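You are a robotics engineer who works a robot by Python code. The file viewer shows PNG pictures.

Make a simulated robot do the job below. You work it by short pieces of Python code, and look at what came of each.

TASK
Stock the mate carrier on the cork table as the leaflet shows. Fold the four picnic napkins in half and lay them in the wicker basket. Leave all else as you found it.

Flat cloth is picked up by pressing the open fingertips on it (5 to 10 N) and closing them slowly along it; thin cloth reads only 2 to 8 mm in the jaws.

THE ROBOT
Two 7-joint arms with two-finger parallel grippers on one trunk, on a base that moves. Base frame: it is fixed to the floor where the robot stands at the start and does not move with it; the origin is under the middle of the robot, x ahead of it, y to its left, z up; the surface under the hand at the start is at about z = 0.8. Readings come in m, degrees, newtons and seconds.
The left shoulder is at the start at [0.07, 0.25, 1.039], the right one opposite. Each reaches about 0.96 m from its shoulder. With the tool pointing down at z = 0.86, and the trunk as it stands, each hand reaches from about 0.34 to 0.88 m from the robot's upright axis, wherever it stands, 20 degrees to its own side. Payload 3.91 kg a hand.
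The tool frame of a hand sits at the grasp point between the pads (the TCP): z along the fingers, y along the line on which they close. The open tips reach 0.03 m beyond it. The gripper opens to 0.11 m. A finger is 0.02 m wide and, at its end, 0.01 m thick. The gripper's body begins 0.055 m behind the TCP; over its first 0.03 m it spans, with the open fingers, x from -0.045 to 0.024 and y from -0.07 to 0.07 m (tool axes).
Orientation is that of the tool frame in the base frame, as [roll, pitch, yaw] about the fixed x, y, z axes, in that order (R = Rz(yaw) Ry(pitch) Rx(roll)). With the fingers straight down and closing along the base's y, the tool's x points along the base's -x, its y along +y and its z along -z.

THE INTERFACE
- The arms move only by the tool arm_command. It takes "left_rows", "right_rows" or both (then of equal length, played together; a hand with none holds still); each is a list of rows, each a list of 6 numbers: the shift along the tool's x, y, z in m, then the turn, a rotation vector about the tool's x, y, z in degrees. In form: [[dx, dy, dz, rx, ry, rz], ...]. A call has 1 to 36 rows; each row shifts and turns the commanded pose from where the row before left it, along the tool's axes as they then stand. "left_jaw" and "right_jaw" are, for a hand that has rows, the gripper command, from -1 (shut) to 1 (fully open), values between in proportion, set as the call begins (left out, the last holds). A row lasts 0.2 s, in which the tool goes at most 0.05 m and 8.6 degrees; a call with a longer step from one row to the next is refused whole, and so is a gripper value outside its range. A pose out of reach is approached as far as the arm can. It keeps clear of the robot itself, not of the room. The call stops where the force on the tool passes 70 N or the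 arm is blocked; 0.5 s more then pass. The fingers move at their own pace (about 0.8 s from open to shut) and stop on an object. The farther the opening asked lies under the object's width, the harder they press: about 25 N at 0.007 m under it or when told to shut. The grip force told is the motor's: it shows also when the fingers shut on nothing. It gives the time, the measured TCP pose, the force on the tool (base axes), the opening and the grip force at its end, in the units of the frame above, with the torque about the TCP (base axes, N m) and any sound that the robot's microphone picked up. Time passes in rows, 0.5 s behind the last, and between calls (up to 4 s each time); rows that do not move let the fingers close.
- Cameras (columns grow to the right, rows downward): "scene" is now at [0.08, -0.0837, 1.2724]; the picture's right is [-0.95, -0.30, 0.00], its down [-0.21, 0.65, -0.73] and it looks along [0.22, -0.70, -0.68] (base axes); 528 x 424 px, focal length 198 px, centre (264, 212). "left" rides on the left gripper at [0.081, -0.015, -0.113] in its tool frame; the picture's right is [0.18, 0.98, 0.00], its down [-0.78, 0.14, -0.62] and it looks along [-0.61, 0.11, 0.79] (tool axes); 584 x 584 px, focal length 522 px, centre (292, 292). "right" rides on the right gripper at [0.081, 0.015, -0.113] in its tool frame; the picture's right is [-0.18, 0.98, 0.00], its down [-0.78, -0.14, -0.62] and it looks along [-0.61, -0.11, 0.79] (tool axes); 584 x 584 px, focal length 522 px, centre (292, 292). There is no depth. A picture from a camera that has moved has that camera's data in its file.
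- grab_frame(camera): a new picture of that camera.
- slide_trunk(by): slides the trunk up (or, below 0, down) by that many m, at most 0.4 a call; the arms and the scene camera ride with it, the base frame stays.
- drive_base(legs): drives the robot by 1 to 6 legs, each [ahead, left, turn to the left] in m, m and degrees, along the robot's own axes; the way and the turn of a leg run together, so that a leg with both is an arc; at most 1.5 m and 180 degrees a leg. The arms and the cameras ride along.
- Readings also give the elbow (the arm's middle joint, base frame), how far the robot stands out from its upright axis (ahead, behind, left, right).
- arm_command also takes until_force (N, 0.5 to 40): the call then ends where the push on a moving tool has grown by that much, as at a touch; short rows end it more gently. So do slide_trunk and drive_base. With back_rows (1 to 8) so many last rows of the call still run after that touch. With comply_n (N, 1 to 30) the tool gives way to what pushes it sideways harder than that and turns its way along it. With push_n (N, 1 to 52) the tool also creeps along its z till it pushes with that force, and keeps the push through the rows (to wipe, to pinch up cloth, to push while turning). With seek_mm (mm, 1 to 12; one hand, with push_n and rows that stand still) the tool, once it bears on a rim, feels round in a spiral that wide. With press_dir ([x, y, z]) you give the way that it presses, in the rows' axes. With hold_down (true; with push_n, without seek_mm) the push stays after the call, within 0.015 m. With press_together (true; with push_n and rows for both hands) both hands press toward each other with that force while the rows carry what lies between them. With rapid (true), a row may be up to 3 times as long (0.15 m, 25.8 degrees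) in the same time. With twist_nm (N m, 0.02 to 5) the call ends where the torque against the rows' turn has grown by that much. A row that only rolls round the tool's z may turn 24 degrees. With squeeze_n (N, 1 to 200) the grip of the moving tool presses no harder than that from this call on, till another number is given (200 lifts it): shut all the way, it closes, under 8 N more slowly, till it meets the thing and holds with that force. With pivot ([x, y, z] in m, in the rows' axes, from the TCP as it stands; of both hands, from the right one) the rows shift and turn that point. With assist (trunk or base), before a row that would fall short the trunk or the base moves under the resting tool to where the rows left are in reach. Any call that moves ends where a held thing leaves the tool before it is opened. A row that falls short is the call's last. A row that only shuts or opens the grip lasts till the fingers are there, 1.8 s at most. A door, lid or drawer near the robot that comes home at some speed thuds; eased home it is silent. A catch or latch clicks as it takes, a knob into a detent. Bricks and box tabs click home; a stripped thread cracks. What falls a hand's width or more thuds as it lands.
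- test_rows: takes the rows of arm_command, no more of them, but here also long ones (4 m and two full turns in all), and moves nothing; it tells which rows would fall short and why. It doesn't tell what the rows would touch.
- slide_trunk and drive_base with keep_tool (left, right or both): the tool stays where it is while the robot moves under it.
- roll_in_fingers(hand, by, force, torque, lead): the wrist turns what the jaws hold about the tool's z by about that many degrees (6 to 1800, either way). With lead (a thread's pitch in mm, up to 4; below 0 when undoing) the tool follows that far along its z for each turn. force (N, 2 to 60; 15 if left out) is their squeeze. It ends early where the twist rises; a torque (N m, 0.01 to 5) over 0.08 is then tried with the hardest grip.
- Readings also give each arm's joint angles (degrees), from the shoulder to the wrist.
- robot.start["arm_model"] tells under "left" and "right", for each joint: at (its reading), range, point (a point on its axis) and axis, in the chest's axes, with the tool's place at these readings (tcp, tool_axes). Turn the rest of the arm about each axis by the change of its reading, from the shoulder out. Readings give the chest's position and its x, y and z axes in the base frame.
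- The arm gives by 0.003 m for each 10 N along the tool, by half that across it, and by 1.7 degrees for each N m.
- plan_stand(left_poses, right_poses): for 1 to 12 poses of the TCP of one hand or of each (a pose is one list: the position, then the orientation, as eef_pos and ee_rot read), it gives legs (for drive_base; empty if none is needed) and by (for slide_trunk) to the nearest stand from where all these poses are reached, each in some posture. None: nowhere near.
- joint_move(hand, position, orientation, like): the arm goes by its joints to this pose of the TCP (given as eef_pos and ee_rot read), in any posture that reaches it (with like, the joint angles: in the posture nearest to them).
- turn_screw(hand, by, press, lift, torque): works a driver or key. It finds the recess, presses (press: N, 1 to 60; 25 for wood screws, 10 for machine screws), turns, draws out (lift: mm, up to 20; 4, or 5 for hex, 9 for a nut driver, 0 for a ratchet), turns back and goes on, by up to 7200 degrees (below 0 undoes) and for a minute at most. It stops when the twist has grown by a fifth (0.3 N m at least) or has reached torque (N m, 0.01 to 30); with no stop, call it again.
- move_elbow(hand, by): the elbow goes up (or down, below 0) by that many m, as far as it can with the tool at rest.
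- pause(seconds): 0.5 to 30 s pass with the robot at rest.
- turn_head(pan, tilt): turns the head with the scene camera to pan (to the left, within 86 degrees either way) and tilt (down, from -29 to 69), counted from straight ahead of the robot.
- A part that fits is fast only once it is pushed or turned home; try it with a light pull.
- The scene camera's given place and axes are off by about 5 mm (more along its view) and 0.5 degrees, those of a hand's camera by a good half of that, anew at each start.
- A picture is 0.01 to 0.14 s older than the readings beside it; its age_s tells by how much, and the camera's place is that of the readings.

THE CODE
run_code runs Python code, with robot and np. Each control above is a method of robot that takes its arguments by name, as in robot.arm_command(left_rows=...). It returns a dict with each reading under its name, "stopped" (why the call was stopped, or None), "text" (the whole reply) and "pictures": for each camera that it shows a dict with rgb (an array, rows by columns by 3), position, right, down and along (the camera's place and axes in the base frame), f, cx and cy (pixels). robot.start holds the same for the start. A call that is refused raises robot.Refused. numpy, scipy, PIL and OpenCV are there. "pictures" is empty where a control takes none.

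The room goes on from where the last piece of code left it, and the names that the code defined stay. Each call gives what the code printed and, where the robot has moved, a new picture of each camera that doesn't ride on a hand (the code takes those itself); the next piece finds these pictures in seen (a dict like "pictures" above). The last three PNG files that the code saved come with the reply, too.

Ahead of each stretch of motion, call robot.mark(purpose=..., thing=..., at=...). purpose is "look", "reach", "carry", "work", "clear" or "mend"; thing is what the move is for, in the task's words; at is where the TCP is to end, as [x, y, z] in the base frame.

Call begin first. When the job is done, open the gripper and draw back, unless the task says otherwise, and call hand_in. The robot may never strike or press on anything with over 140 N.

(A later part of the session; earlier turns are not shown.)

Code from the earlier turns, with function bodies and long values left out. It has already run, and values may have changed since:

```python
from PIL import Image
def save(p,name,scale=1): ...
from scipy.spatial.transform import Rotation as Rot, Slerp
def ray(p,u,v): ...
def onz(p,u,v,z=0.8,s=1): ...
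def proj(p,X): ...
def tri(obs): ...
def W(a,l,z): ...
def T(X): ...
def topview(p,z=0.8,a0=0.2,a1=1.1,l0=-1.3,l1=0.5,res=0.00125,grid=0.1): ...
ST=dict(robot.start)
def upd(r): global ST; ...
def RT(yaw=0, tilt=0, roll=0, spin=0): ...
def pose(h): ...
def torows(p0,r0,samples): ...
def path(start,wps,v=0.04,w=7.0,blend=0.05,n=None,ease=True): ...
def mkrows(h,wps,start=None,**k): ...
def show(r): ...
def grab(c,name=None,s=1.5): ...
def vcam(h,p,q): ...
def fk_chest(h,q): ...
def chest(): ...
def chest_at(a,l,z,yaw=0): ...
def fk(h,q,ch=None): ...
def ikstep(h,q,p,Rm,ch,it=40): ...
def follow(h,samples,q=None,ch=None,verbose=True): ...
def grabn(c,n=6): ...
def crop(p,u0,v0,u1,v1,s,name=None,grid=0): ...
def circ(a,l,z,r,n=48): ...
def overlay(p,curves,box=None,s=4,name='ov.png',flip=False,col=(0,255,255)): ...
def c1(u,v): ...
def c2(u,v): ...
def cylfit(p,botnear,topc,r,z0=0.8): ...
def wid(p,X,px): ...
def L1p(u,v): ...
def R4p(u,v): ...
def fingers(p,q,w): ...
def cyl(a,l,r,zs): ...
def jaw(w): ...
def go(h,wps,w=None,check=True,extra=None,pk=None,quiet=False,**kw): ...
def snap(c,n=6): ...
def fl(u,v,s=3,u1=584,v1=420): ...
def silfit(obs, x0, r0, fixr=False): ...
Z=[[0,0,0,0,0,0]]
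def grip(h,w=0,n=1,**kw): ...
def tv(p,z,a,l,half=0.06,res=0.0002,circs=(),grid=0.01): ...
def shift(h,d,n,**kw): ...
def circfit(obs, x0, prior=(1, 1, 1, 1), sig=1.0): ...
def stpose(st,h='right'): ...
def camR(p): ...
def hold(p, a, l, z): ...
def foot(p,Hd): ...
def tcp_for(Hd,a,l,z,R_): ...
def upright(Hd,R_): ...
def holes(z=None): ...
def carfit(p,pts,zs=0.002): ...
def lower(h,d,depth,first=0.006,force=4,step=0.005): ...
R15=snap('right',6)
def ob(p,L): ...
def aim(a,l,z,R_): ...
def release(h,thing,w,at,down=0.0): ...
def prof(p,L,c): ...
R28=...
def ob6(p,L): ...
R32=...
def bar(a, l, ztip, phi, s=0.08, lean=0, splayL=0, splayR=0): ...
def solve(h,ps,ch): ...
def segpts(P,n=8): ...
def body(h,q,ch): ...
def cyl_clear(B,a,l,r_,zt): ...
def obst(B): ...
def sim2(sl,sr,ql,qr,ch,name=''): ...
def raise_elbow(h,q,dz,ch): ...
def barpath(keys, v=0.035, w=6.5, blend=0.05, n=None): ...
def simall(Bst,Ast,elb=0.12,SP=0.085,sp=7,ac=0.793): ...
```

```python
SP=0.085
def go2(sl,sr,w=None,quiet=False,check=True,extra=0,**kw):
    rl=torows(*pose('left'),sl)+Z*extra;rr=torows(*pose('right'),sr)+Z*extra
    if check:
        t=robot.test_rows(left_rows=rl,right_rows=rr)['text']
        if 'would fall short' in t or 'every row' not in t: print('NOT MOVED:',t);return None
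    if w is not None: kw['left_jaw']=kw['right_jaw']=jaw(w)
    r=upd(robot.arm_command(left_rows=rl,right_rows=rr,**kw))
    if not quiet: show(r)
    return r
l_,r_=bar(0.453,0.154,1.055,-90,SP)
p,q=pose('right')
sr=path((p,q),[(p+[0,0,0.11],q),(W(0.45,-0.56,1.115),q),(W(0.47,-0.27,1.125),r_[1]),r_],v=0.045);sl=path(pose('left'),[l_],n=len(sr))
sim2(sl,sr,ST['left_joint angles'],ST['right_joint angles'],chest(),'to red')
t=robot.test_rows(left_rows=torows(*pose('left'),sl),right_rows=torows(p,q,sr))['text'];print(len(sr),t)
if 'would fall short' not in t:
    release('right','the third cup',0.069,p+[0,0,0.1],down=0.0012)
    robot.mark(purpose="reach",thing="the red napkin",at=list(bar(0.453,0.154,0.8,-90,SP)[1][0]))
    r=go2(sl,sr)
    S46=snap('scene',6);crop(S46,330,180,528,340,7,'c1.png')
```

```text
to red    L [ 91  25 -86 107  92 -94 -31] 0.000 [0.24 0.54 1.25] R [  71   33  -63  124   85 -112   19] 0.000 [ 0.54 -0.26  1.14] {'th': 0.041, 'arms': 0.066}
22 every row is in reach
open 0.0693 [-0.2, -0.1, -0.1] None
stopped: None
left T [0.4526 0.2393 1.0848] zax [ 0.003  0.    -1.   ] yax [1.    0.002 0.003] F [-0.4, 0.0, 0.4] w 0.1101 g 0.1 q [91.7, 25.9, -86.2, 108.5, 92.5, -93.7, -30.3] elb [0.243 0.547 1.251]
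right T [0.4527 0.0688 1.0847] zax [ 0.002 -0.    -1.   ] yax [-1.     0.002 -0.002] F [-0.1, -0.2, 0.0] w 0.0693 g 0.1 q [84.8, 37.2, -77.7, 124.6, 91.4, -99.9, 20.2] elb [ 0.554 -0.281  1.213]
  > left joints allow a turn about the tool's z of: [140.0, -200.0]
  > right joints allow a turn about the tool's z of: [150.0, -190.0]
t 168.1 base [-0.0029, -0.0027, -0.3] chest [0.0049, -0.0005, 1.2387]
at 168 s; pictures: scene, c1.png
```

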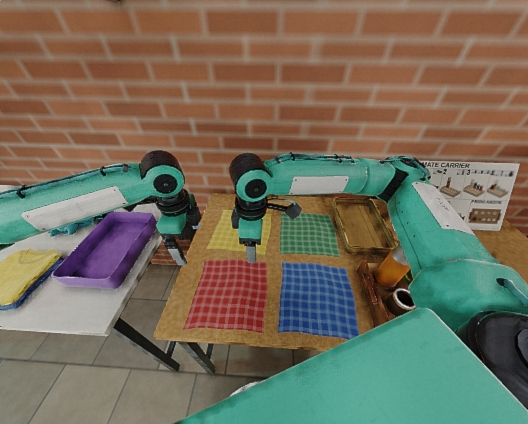

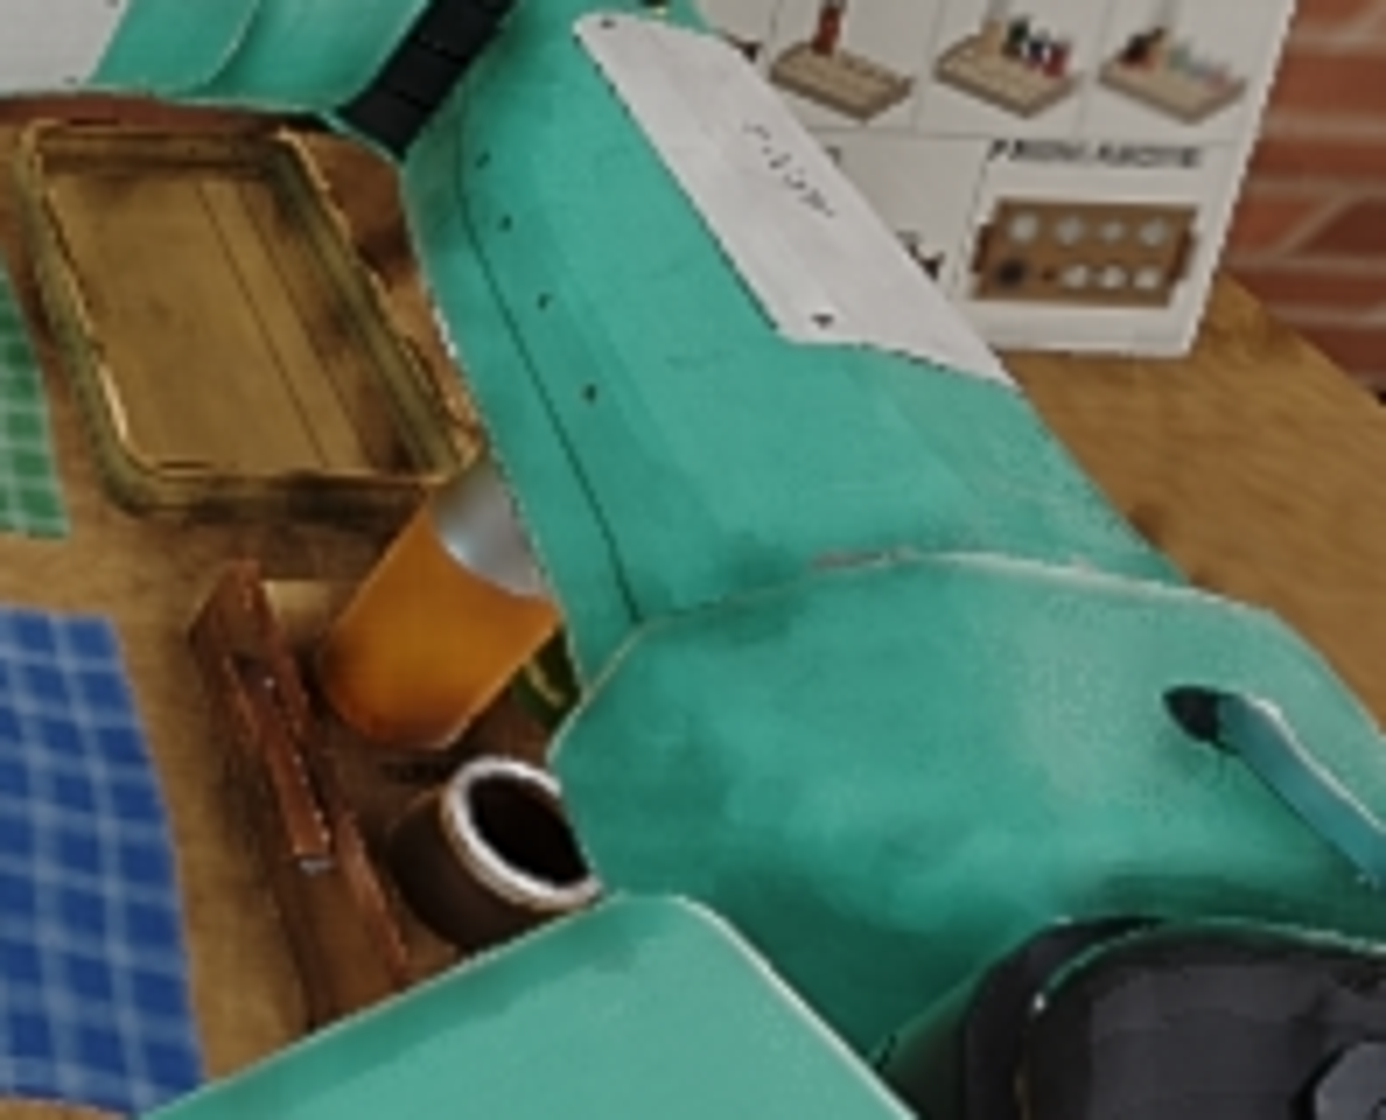

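```python
RL=snap('left',4);RR=snap('right',4)
def tv2(ps,a,l,half=0.16,z=0.802,res=0.0004,grid=0.02,name='top.png'):
    Image.fromarray(np.hstack([tv(p,z,a,l,half,res,grid=grid) for p in ps])).save(name)
tv2([RL,RR],0.455,0.155)
sim2(*barpath([(0.453,0.154,1.055,-90,SP,0),(0.453,0.154,0.8,-90,SP,0)]),ST['left_joint angles'],ST['right_joint angles'],chest(),'red');
```

```text
red       L [ 71  23 -99  99  69 -77 -34] 0.000 [0.24 0.53 1.11] R [ 61  37 -92 114  61 -82  13] 0.000 [ 0.52 -0.29  1.08] {'th': 0.006, 'arms': 0.066}
at 168 s; pictures: top.png
```

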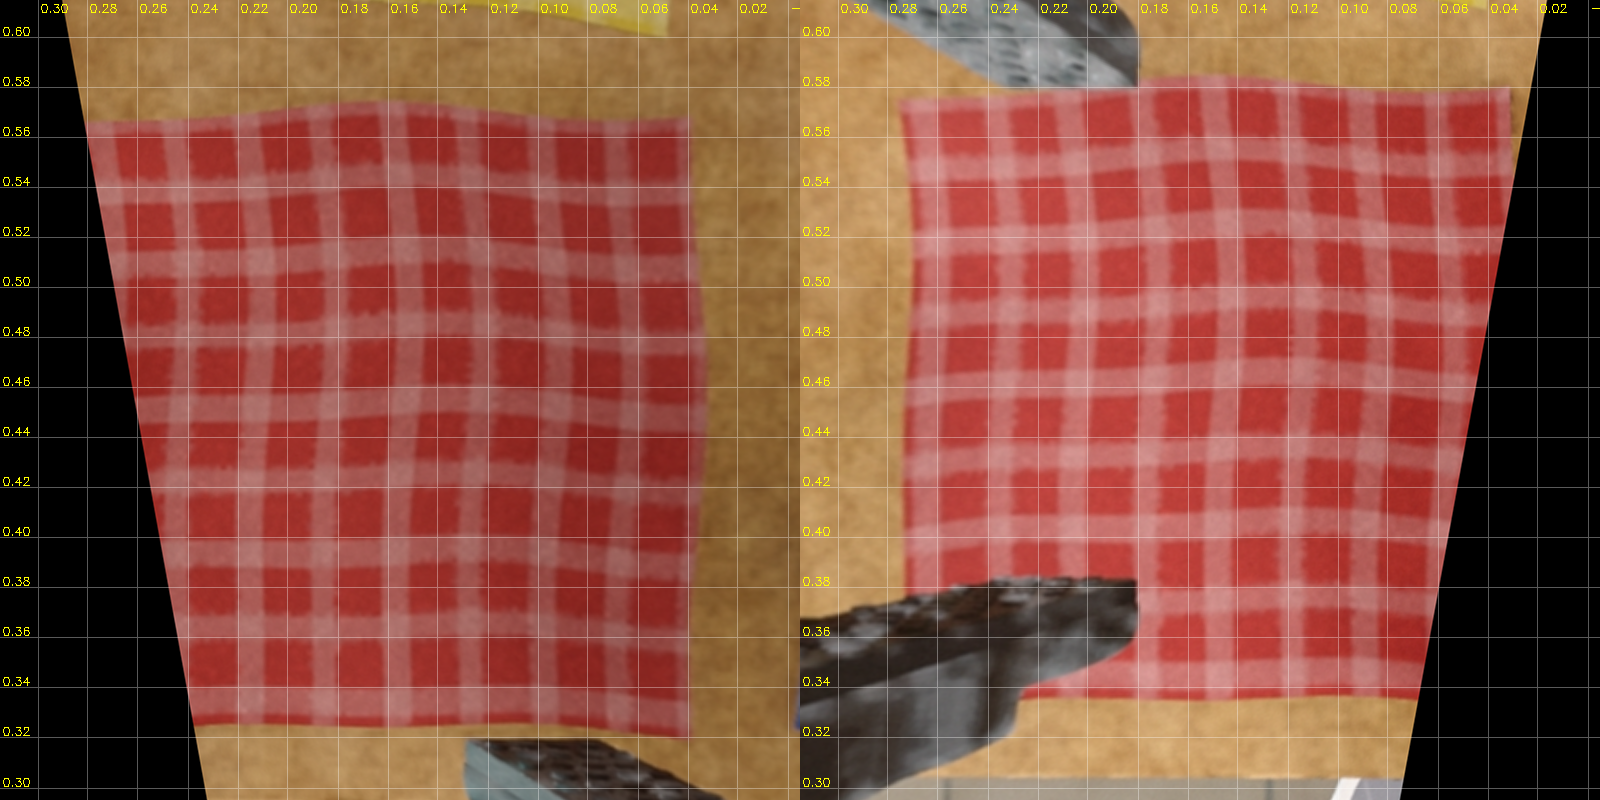

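```python
robot.mark(purpose="reach",thing="the red napkin",at=list(W(0.4565,0.150-SP,0.832)))
r=upd(robot.move_elbow(hand='right',by=0.2));show(r)
qL,qR=RT(-90,0),RT(90,0)
def both(tl,tr,v=0.035,**k):
    n=max(len(path(pose('left'),tl,v=v,**k)),len(path(pose('right'),tr,v=v,**k)))
    return path(pose('left'),tl,n=n,**k),path(pose('right'),tr,n=n,**k)
sl,sr=both([(W(0.4495,0.1545+SP,0.848),qL)],[(W(0.4565,0.150-SP,0.848),qR)])
sim2(sl,sr,ST['left_joint angles'],ST['right_joint angles'],chest(),'down')
r=go2(sl,sr,w=0.05)
RL2=snap('left',4);RR2=snap('right',4)
def tips(h,p):
    return fingers(*pose(h),ST[h+'_gripper_width'])
def plumb(h,z=0.802):
    p,q=pose(h);c=p+q.apply([0,0,1])*(p[2]-z);return [np.array([c-q.apply([0.04,0,0]),c+q.apply([0.04,0,0])]),np.array([c-q.apply([0,0.025,0]),c+q.apply([0,0.025,0])])]
Image.fromarray(np.vstack([overlay(p,tips(h,p)+plumb(h),(0,0,584,400),2,None,flip=True) for h,p in (('left',RL2),('right',RR2))])).save('ov.png')
tv2([RL2,RR2],0.455,0.155,half=0.13,res=0.000325,grid=0.01)
```

```text
stopped: None
left T [0.4522 0.2396 1.0851] zax [ 0.003  0.    -1.   ] yax [1.    0.002 0.003] F [-0.1, -0.1, 0.1] w 0.1101 g 0.0 q [91.9, 25.9, -86.4, 108.5, 92.6, -93.5, -30.2] elb [0.243 0.546 1.253]
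right T [0.4519 0.0697 1.0852] zax [ 0.002  0.002 -1.   ] yax [-1.     0.    -0.002] F [0.1, -0.3, -0.1] w 0.0693 g 0.0 q [121.9, 32.6, -119.0, 124.6, 107.0, -67.1, 14.9] elb [ 0.516 -0.27   1.415]
t 169.7 base [-0.0029, -0.0027, -0.3] chest [0.0045, 0.0003, 1.2393]
down      L [ 72  24 -99 101  71 -78 -33] 0.000 [0.24 0.53 1.12] R [  96   26 -132  116   77  -53   25] 0.000 [ 0.56 -0.21  1.27] {'arms': 0.066}
stopped: None
left T [0.4504 0.2386 0.8496] zax [-0.003  0.002 -1.   ] yax [ 1.    -0.005 -0.003] F [-0.1, 0.1, 0.5] w 0.0495 g 0.0 q [73.4, 23.9, -99.7, 101.2, 71.4, -77.5, -32.7] elb [0.238 0.53  1.129]
right T [0.4564 0.0639 0.8477] zax [-0. -0. -1.] yax [-1.    -0.002  0.   ] F [0.0, -0.3, 0.0] w 0.0504 g 0.1 q [93.0, 28.7, -127.2, 116.4, 74.6, -57.1, 24.5] elb [ 0.562 -0.225  1.245]
  > left joints allow a turn about the tool's z of: [140.0, -230.0]
  > right joints allow a turn about the tool's z of: [160.0, -200.0]
t 172.7 base [-0.0029, -0.0027, -0.3] chest [0.005, -0.0003, 1.2386]
at 173 s; pictures: scene, ov.png, top.png
```

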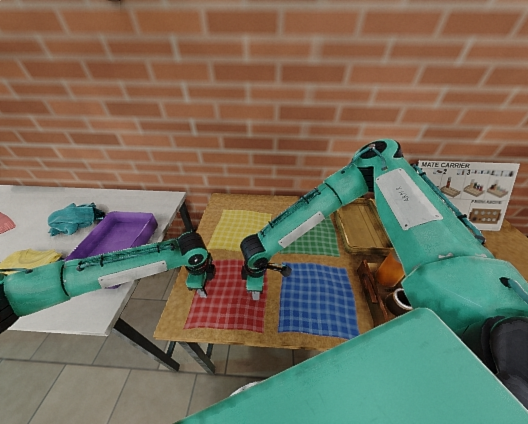

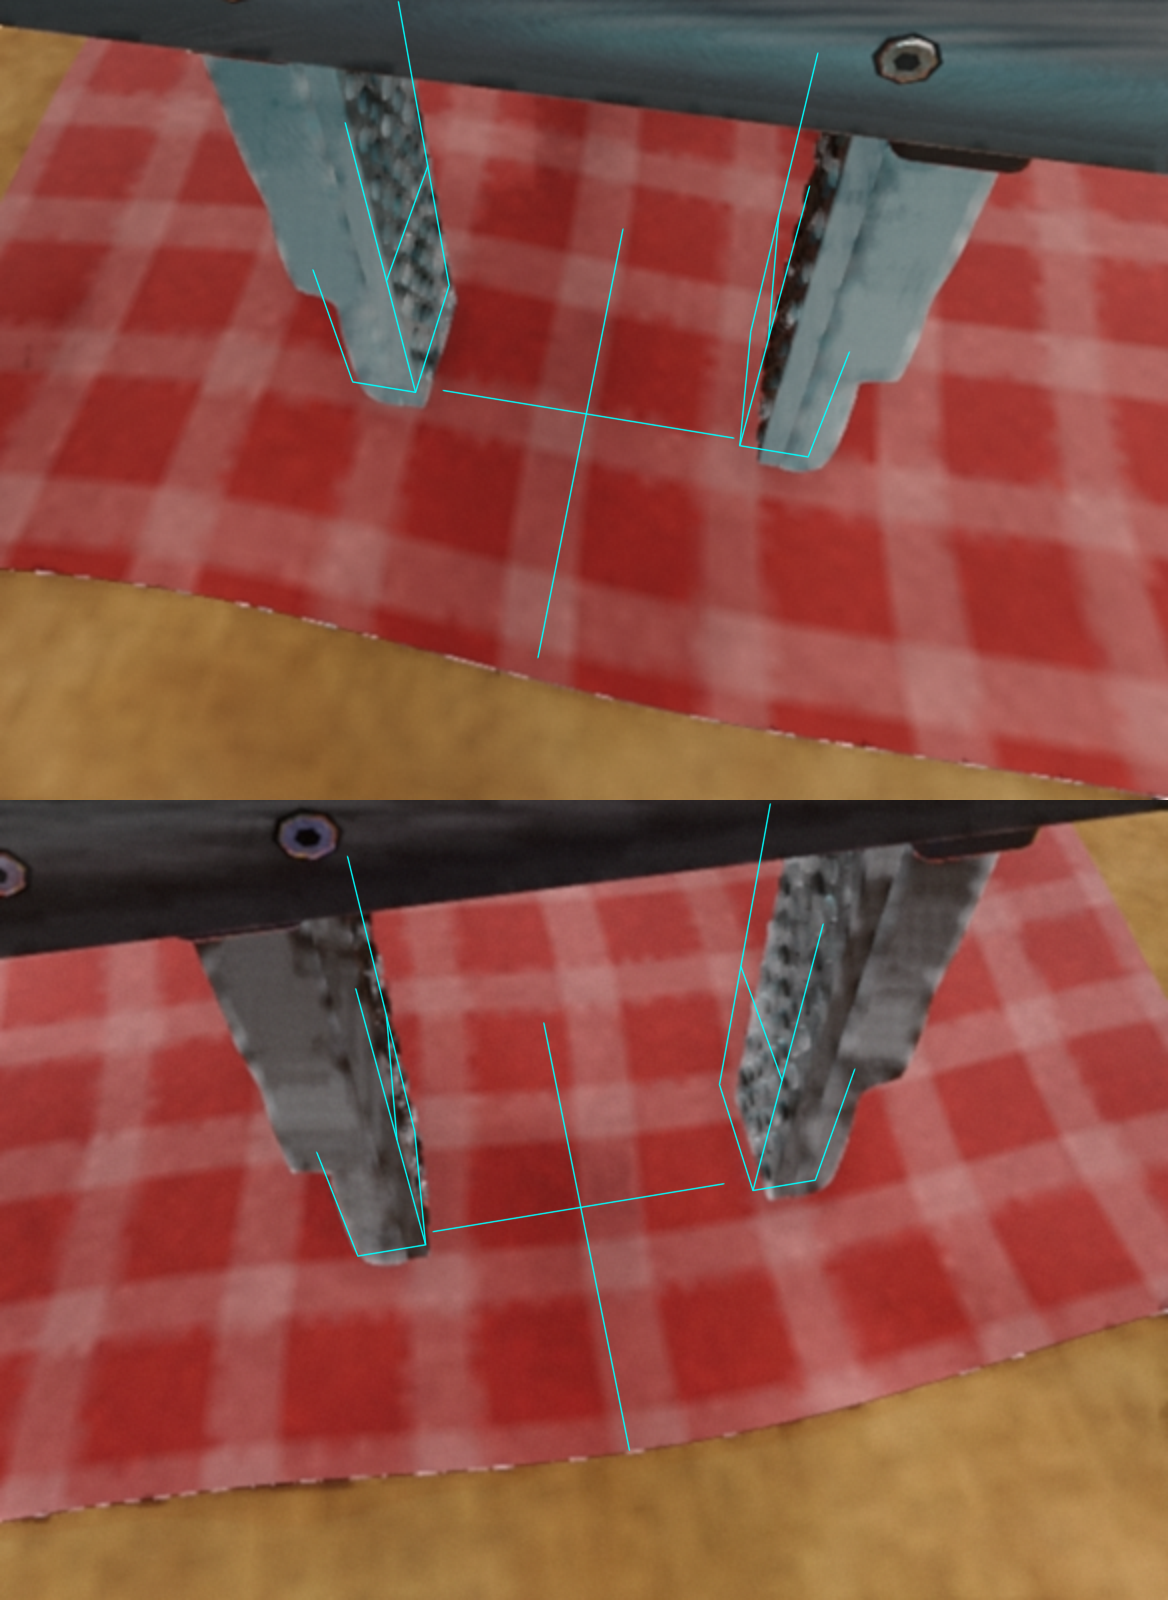

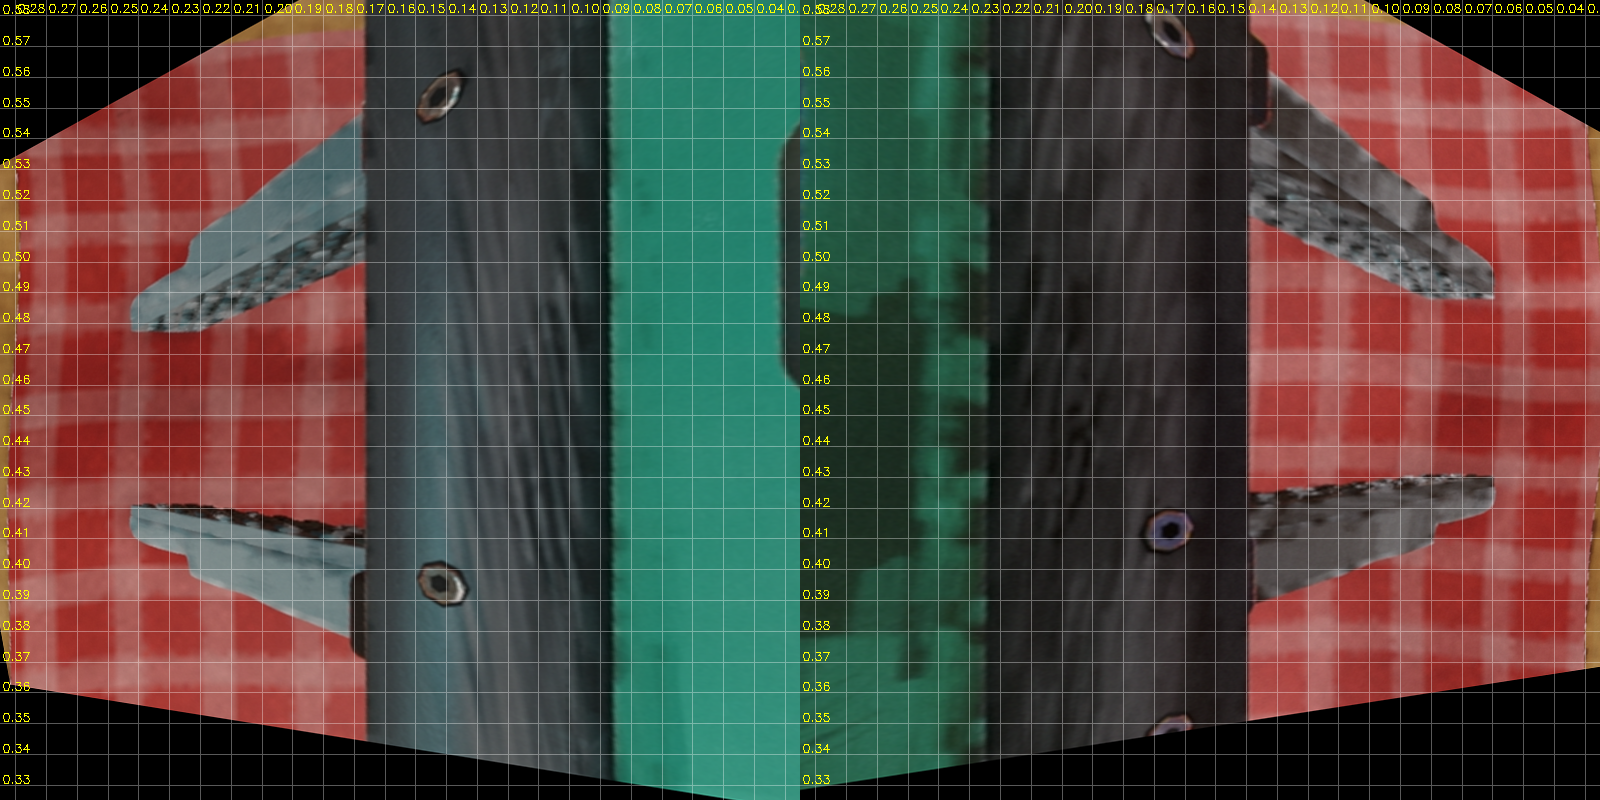

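```python
def rel(h,d): return [[float(v) for v in pose(h)[1].inv().apply(W(*d))]+[0,0,0]]
robot.mark(purpose="work",thing="the red napkin",at=list(W(0.455,0.065,0.831)))
r=upd(robot.arm_command(left_rows=rel('left',(0,0,-0.008))+Z*5,right_rows=rel('right',(-0.0013,0,-0.006))+Z*5,push_n=7));show(r)
print(ST['left_ft_torque'],ST['right_ft_torque'])
def look2(name='ov.png'):
    global RL2,RR2
    RL2=snap('left',3);RR2=snap('right',3)
    Image.fromarray(np.vstack([overlay(p,[],(0,0,584,400),2,None,flip=True) for p in (RL2,RR2)])).save(name)
look2()
```

```text
stopped: None
left T [0.4498 0.2392 0.8321] zax [-0.003  0.    -1.   ] yax [ 1.    -0.005 -0.003] F [-0.2, 0.8, 7.2] w 0.0495 g 0.1 q [71.9, 23.6, -100.3, 99.8, 70.1, -76.3, -33.2] elb [0.237 0.527 1.119]
right T [0.4551 0.0639 0.8283] zax [-0. -0. -1.] yax [-1.    -0.002  0.   ] F [-0.4, -0.2, 1.6] w 0.0504 g 0.6 q [90.7, 28.0, -127.8, 114.8, 72.6, -56.2, 24.9] elb [ 0.563 -0.221  1.231]
  > left joints allow a turn about the tool's z of: [140.0, -240.0]
  > right joints allow a turn about the tool's z of: [160.0, -200.0]
t 174.3 base [-0.0029, -0.0027, -0.3] chest [0.0042, -0.0002, 1.2388]
[-0.01, 0.0, 0.01] [0.01, 0.02, -0.01]
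at 174 s; pictures: scene, ov.png
```

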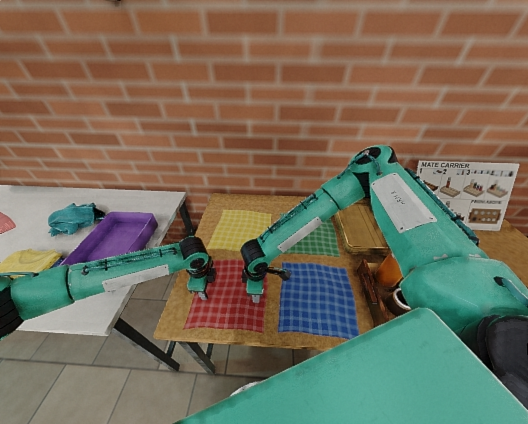

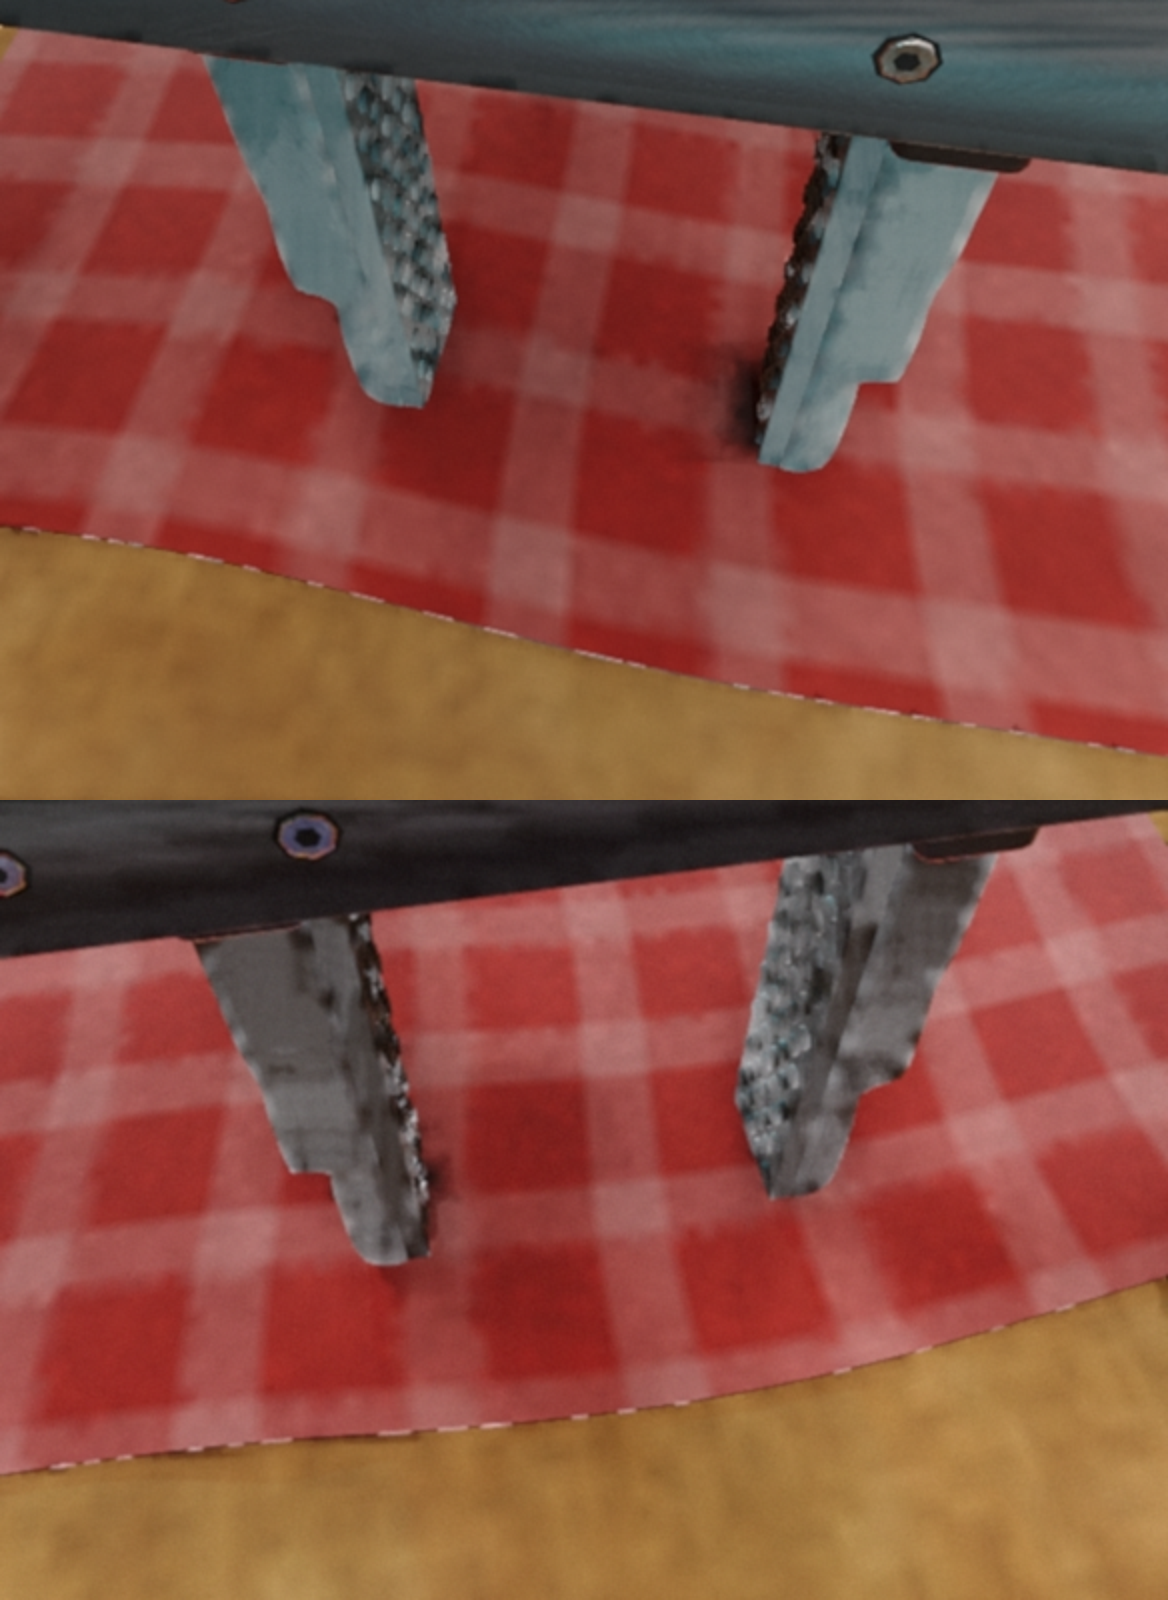

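```python
r=upd(robot.arm_command(left_rows=Z*3,right_rows=Z*3,push_n=7));print(ST['left_wrist_force'],ST['right_wrist_force'],ST['left_ft_torque'],ST['right_ft_torque'],T(pose('left')[0]),T(pose('right')[0]))
if min(ST['left_wrist_force'][2],ST['right_wrist_force'][2])>4.5:
    r=upd(robot.arm_command(left_rows=Z*7,right_rows=Z*7,push_n=7,left_jaw=-1,right_jaw=-1,squeeze_n=20));show(r)
look2()
```

```text
[0.1, 1.0, 7.6] [0.2, -1.5, 7.7] [0.01, 0.06, 0.0] [-0.03, 0.06, 0.01] [0.4497 0.2391 0.8321] [0.455  0.0639 0.8282]
stopped: None
left T [0.45   0.2387 0.8321] zax [-0.002 -0.003 -1.   ] yax [ 1.    -0.005 -0.002] F [0.0, 0.3, 7.0] w 0.0021 g 24.7 q [71.8, 23.7, -100.2, 99.8, 70.0, -76.1, -33.3] elb [0.236 0.528 1.119]
right T [0.4553 0.0643 0.8283] zax [-0. -0. -1.] yax [-1. -0.  0.] F [0.5, 0.8, 6.7] w 0.0021 g 25.4 q [90.6, 28.1, -127.6, 114.7, 72.6, -56.3, 24.9] elb [ 0.563 -0.221  1.23 ]
  > left joints allow a turn about the tool's z of: [140.0, -240.0]
  > right joints allow a turn about the tool's z of: [160.0, -200.0]
t 178.1 base [-0.0029, -0.0027, -0.3] chest [0.0041, -0.0, 1.2387]
at 178 s; pictures: scene, ov.png
```

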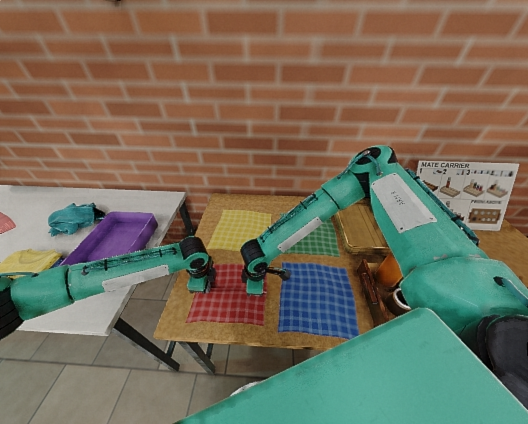

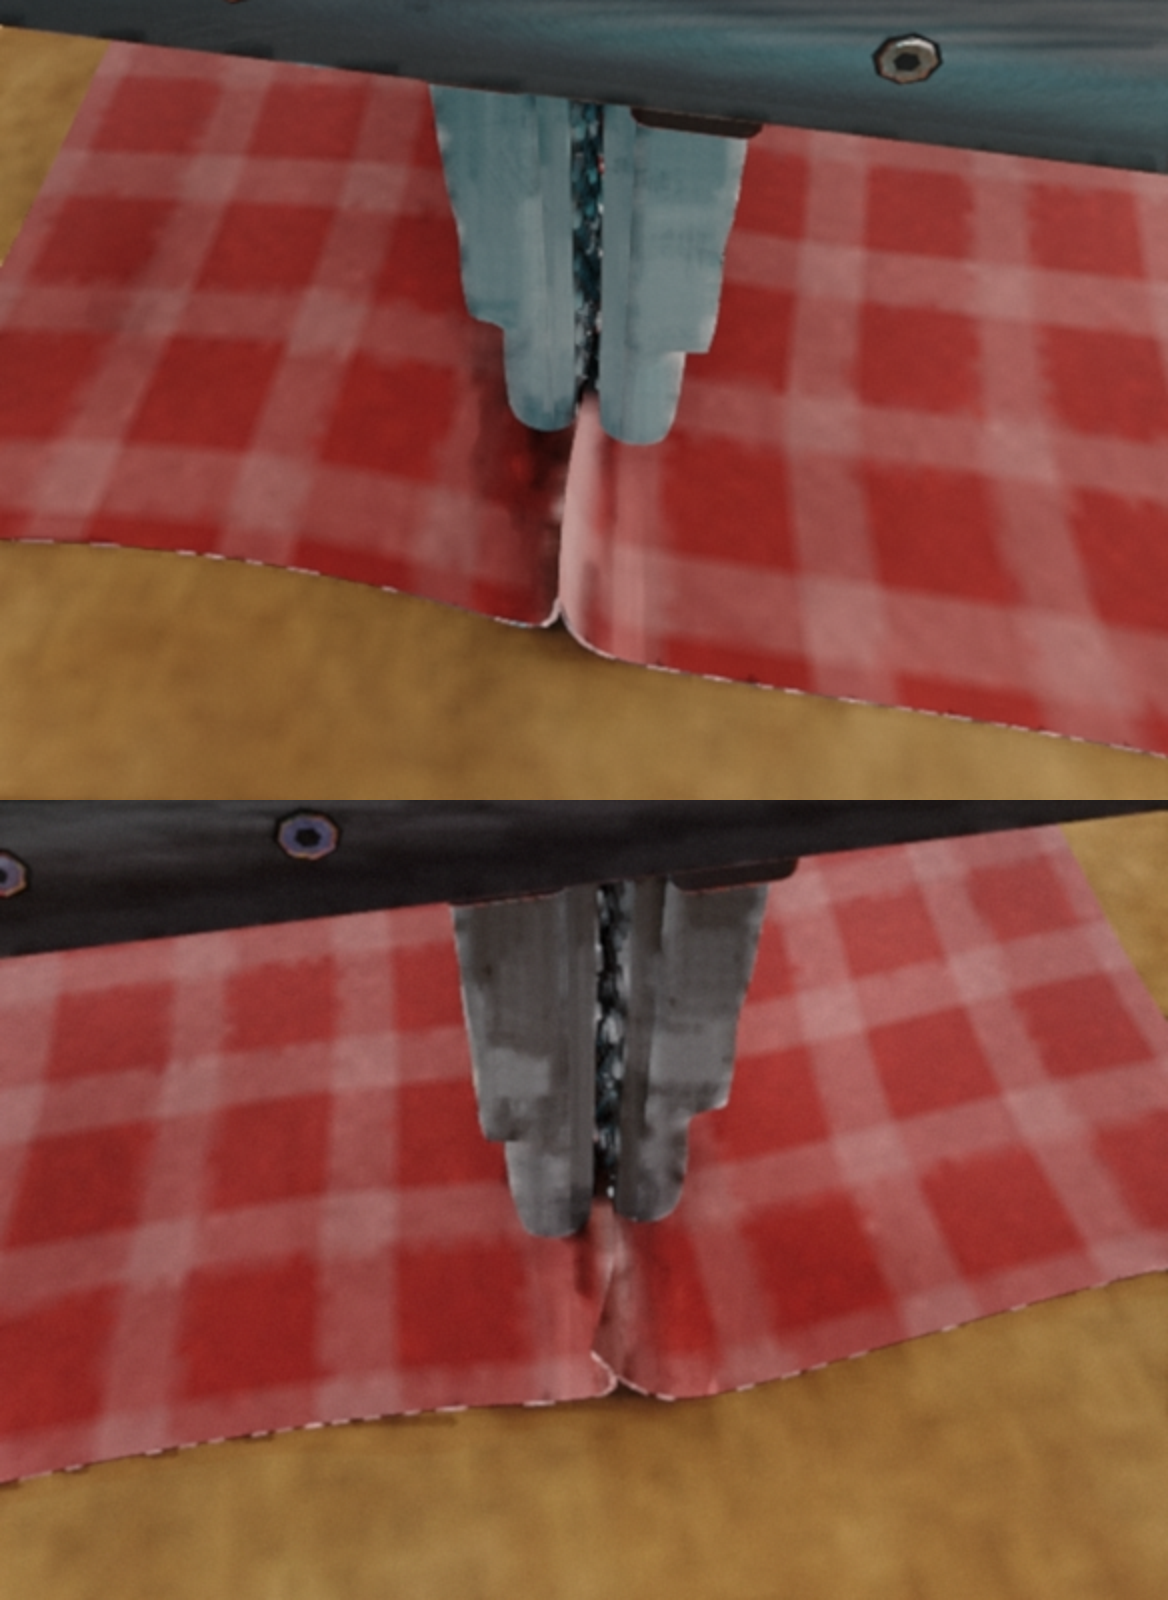

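```python
tv2([RL2,RR2],0.455,0.155,half=0.14,res=0.00035,grid=0.01)
def barnow():
    (pl,ql_),(pr,qr_)=pose('left'),pose('right');a_=T(pl+ql_.apply([0,0,0.03])-OFFL);b_=T(pr+qr_.apply([0,0,0.03]));c=(a_+b_)/2
    return [c[0],c[1],c[2],np.degrees(np.arctan2(b_[1]-a_[1],b_[0]-a_[0])),np.linalg.norm(b_[:2]-a_[:2])/2,0,0]
OFFL=W(-0.0053,0.0044,0.0038)
def barmove(keys,w=None,pk=None,sim=True,**kw):
    sl,sr=barpath(keys,**(pk or {}));n=len(sl)
    # fade out the difference between the told poses and the first key
    out=[]
    for h,s,b0,off in (('left',sl,bar(*keys[0])[0],OFFL),('right',sr,bar(*keys[0])[1],0)):
        p,q=pose(h);dp=p-(b0[0]+off);dq=(q*b0[1].inv()).as_rotvec()
        out.append([(pp+off+dp*max(0,1-(i+1)/min(n,5)),Rot.from_rotvec(dq*max(0,1-(i+1)/min(n,5)))*qq) for i,(pp,qq) in enumerate(s)])
    if sim: sim2(*out,ST['left_joint angles'],ST['right_joint angles'],chest(),'%d rows'%n)
    if kw.pop('dry',False): return out
    return go2(*out,w=w,**kw)
k=barnow();print(np.round(k,4));S1_=k[4]-0.0015
robot.mark(purpose="work",thing="fold the red napkin",at=list(bar(0.57,0.19,0.975,-62,S1_)[1][0]))
r=barmove([k,(k[0],k[1],0.94,k[3],S1_),(0.57,0.19,0.975,-62,S1_)],pk=dict(v=0.025,blend=0.05))
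look2();S47=snap('scene',6);crop(S47,130,150,330,340,7,'c1.png');
```

```text
[  0.4553   0.1492   0.7983 -89.9976   0.085    0.       0.    ]
14 rows   L [ 86  22 -90  93  86 -89 -14] 0.000 [0.26 0.53 1.21] R [ 105   29 -117   95  102  -69  -34] 0.000 [ 0.55 -0.23  1.32] {'arms': 0.068}
stopped: None
left T [0.525  0.2678 1.0063] zax [ 0.001  0.002 -1.   ] yax [0.881 0.473 0.002] F [-0.4, 0.1, 0.0] w 0.0018 g 24.5 q [84.8, 22.5, -89.0, 93.9, 84.7, -89.2, -13.5] elb [0.259 0.529 1.206]
right T [0.6096 0.1171 1.0017] zax [-0.003 -0.006 -1.   ] yax [-0.883 -0.469  0.005] F [-0.1, -0.1, -0.1] w 0.0018 g 24.8 q [103.2, 29.4, -115.0, 95.6, 100.1, -71.0, -33.0] elb [ 0.555 -0.232  1.313]
  > left joints allow a turn about the tool's z of: [150.0, -190.0]
  > right joints allow a turn about the tool's z of: [210.0, -140.0]
t 181.5 base [-0.0029, -0.0027, -0.3] chest [0.0055, -0.0001, 1.2394]
at 182 s; pictures: scene, top.png, ov.png, c1.png
```

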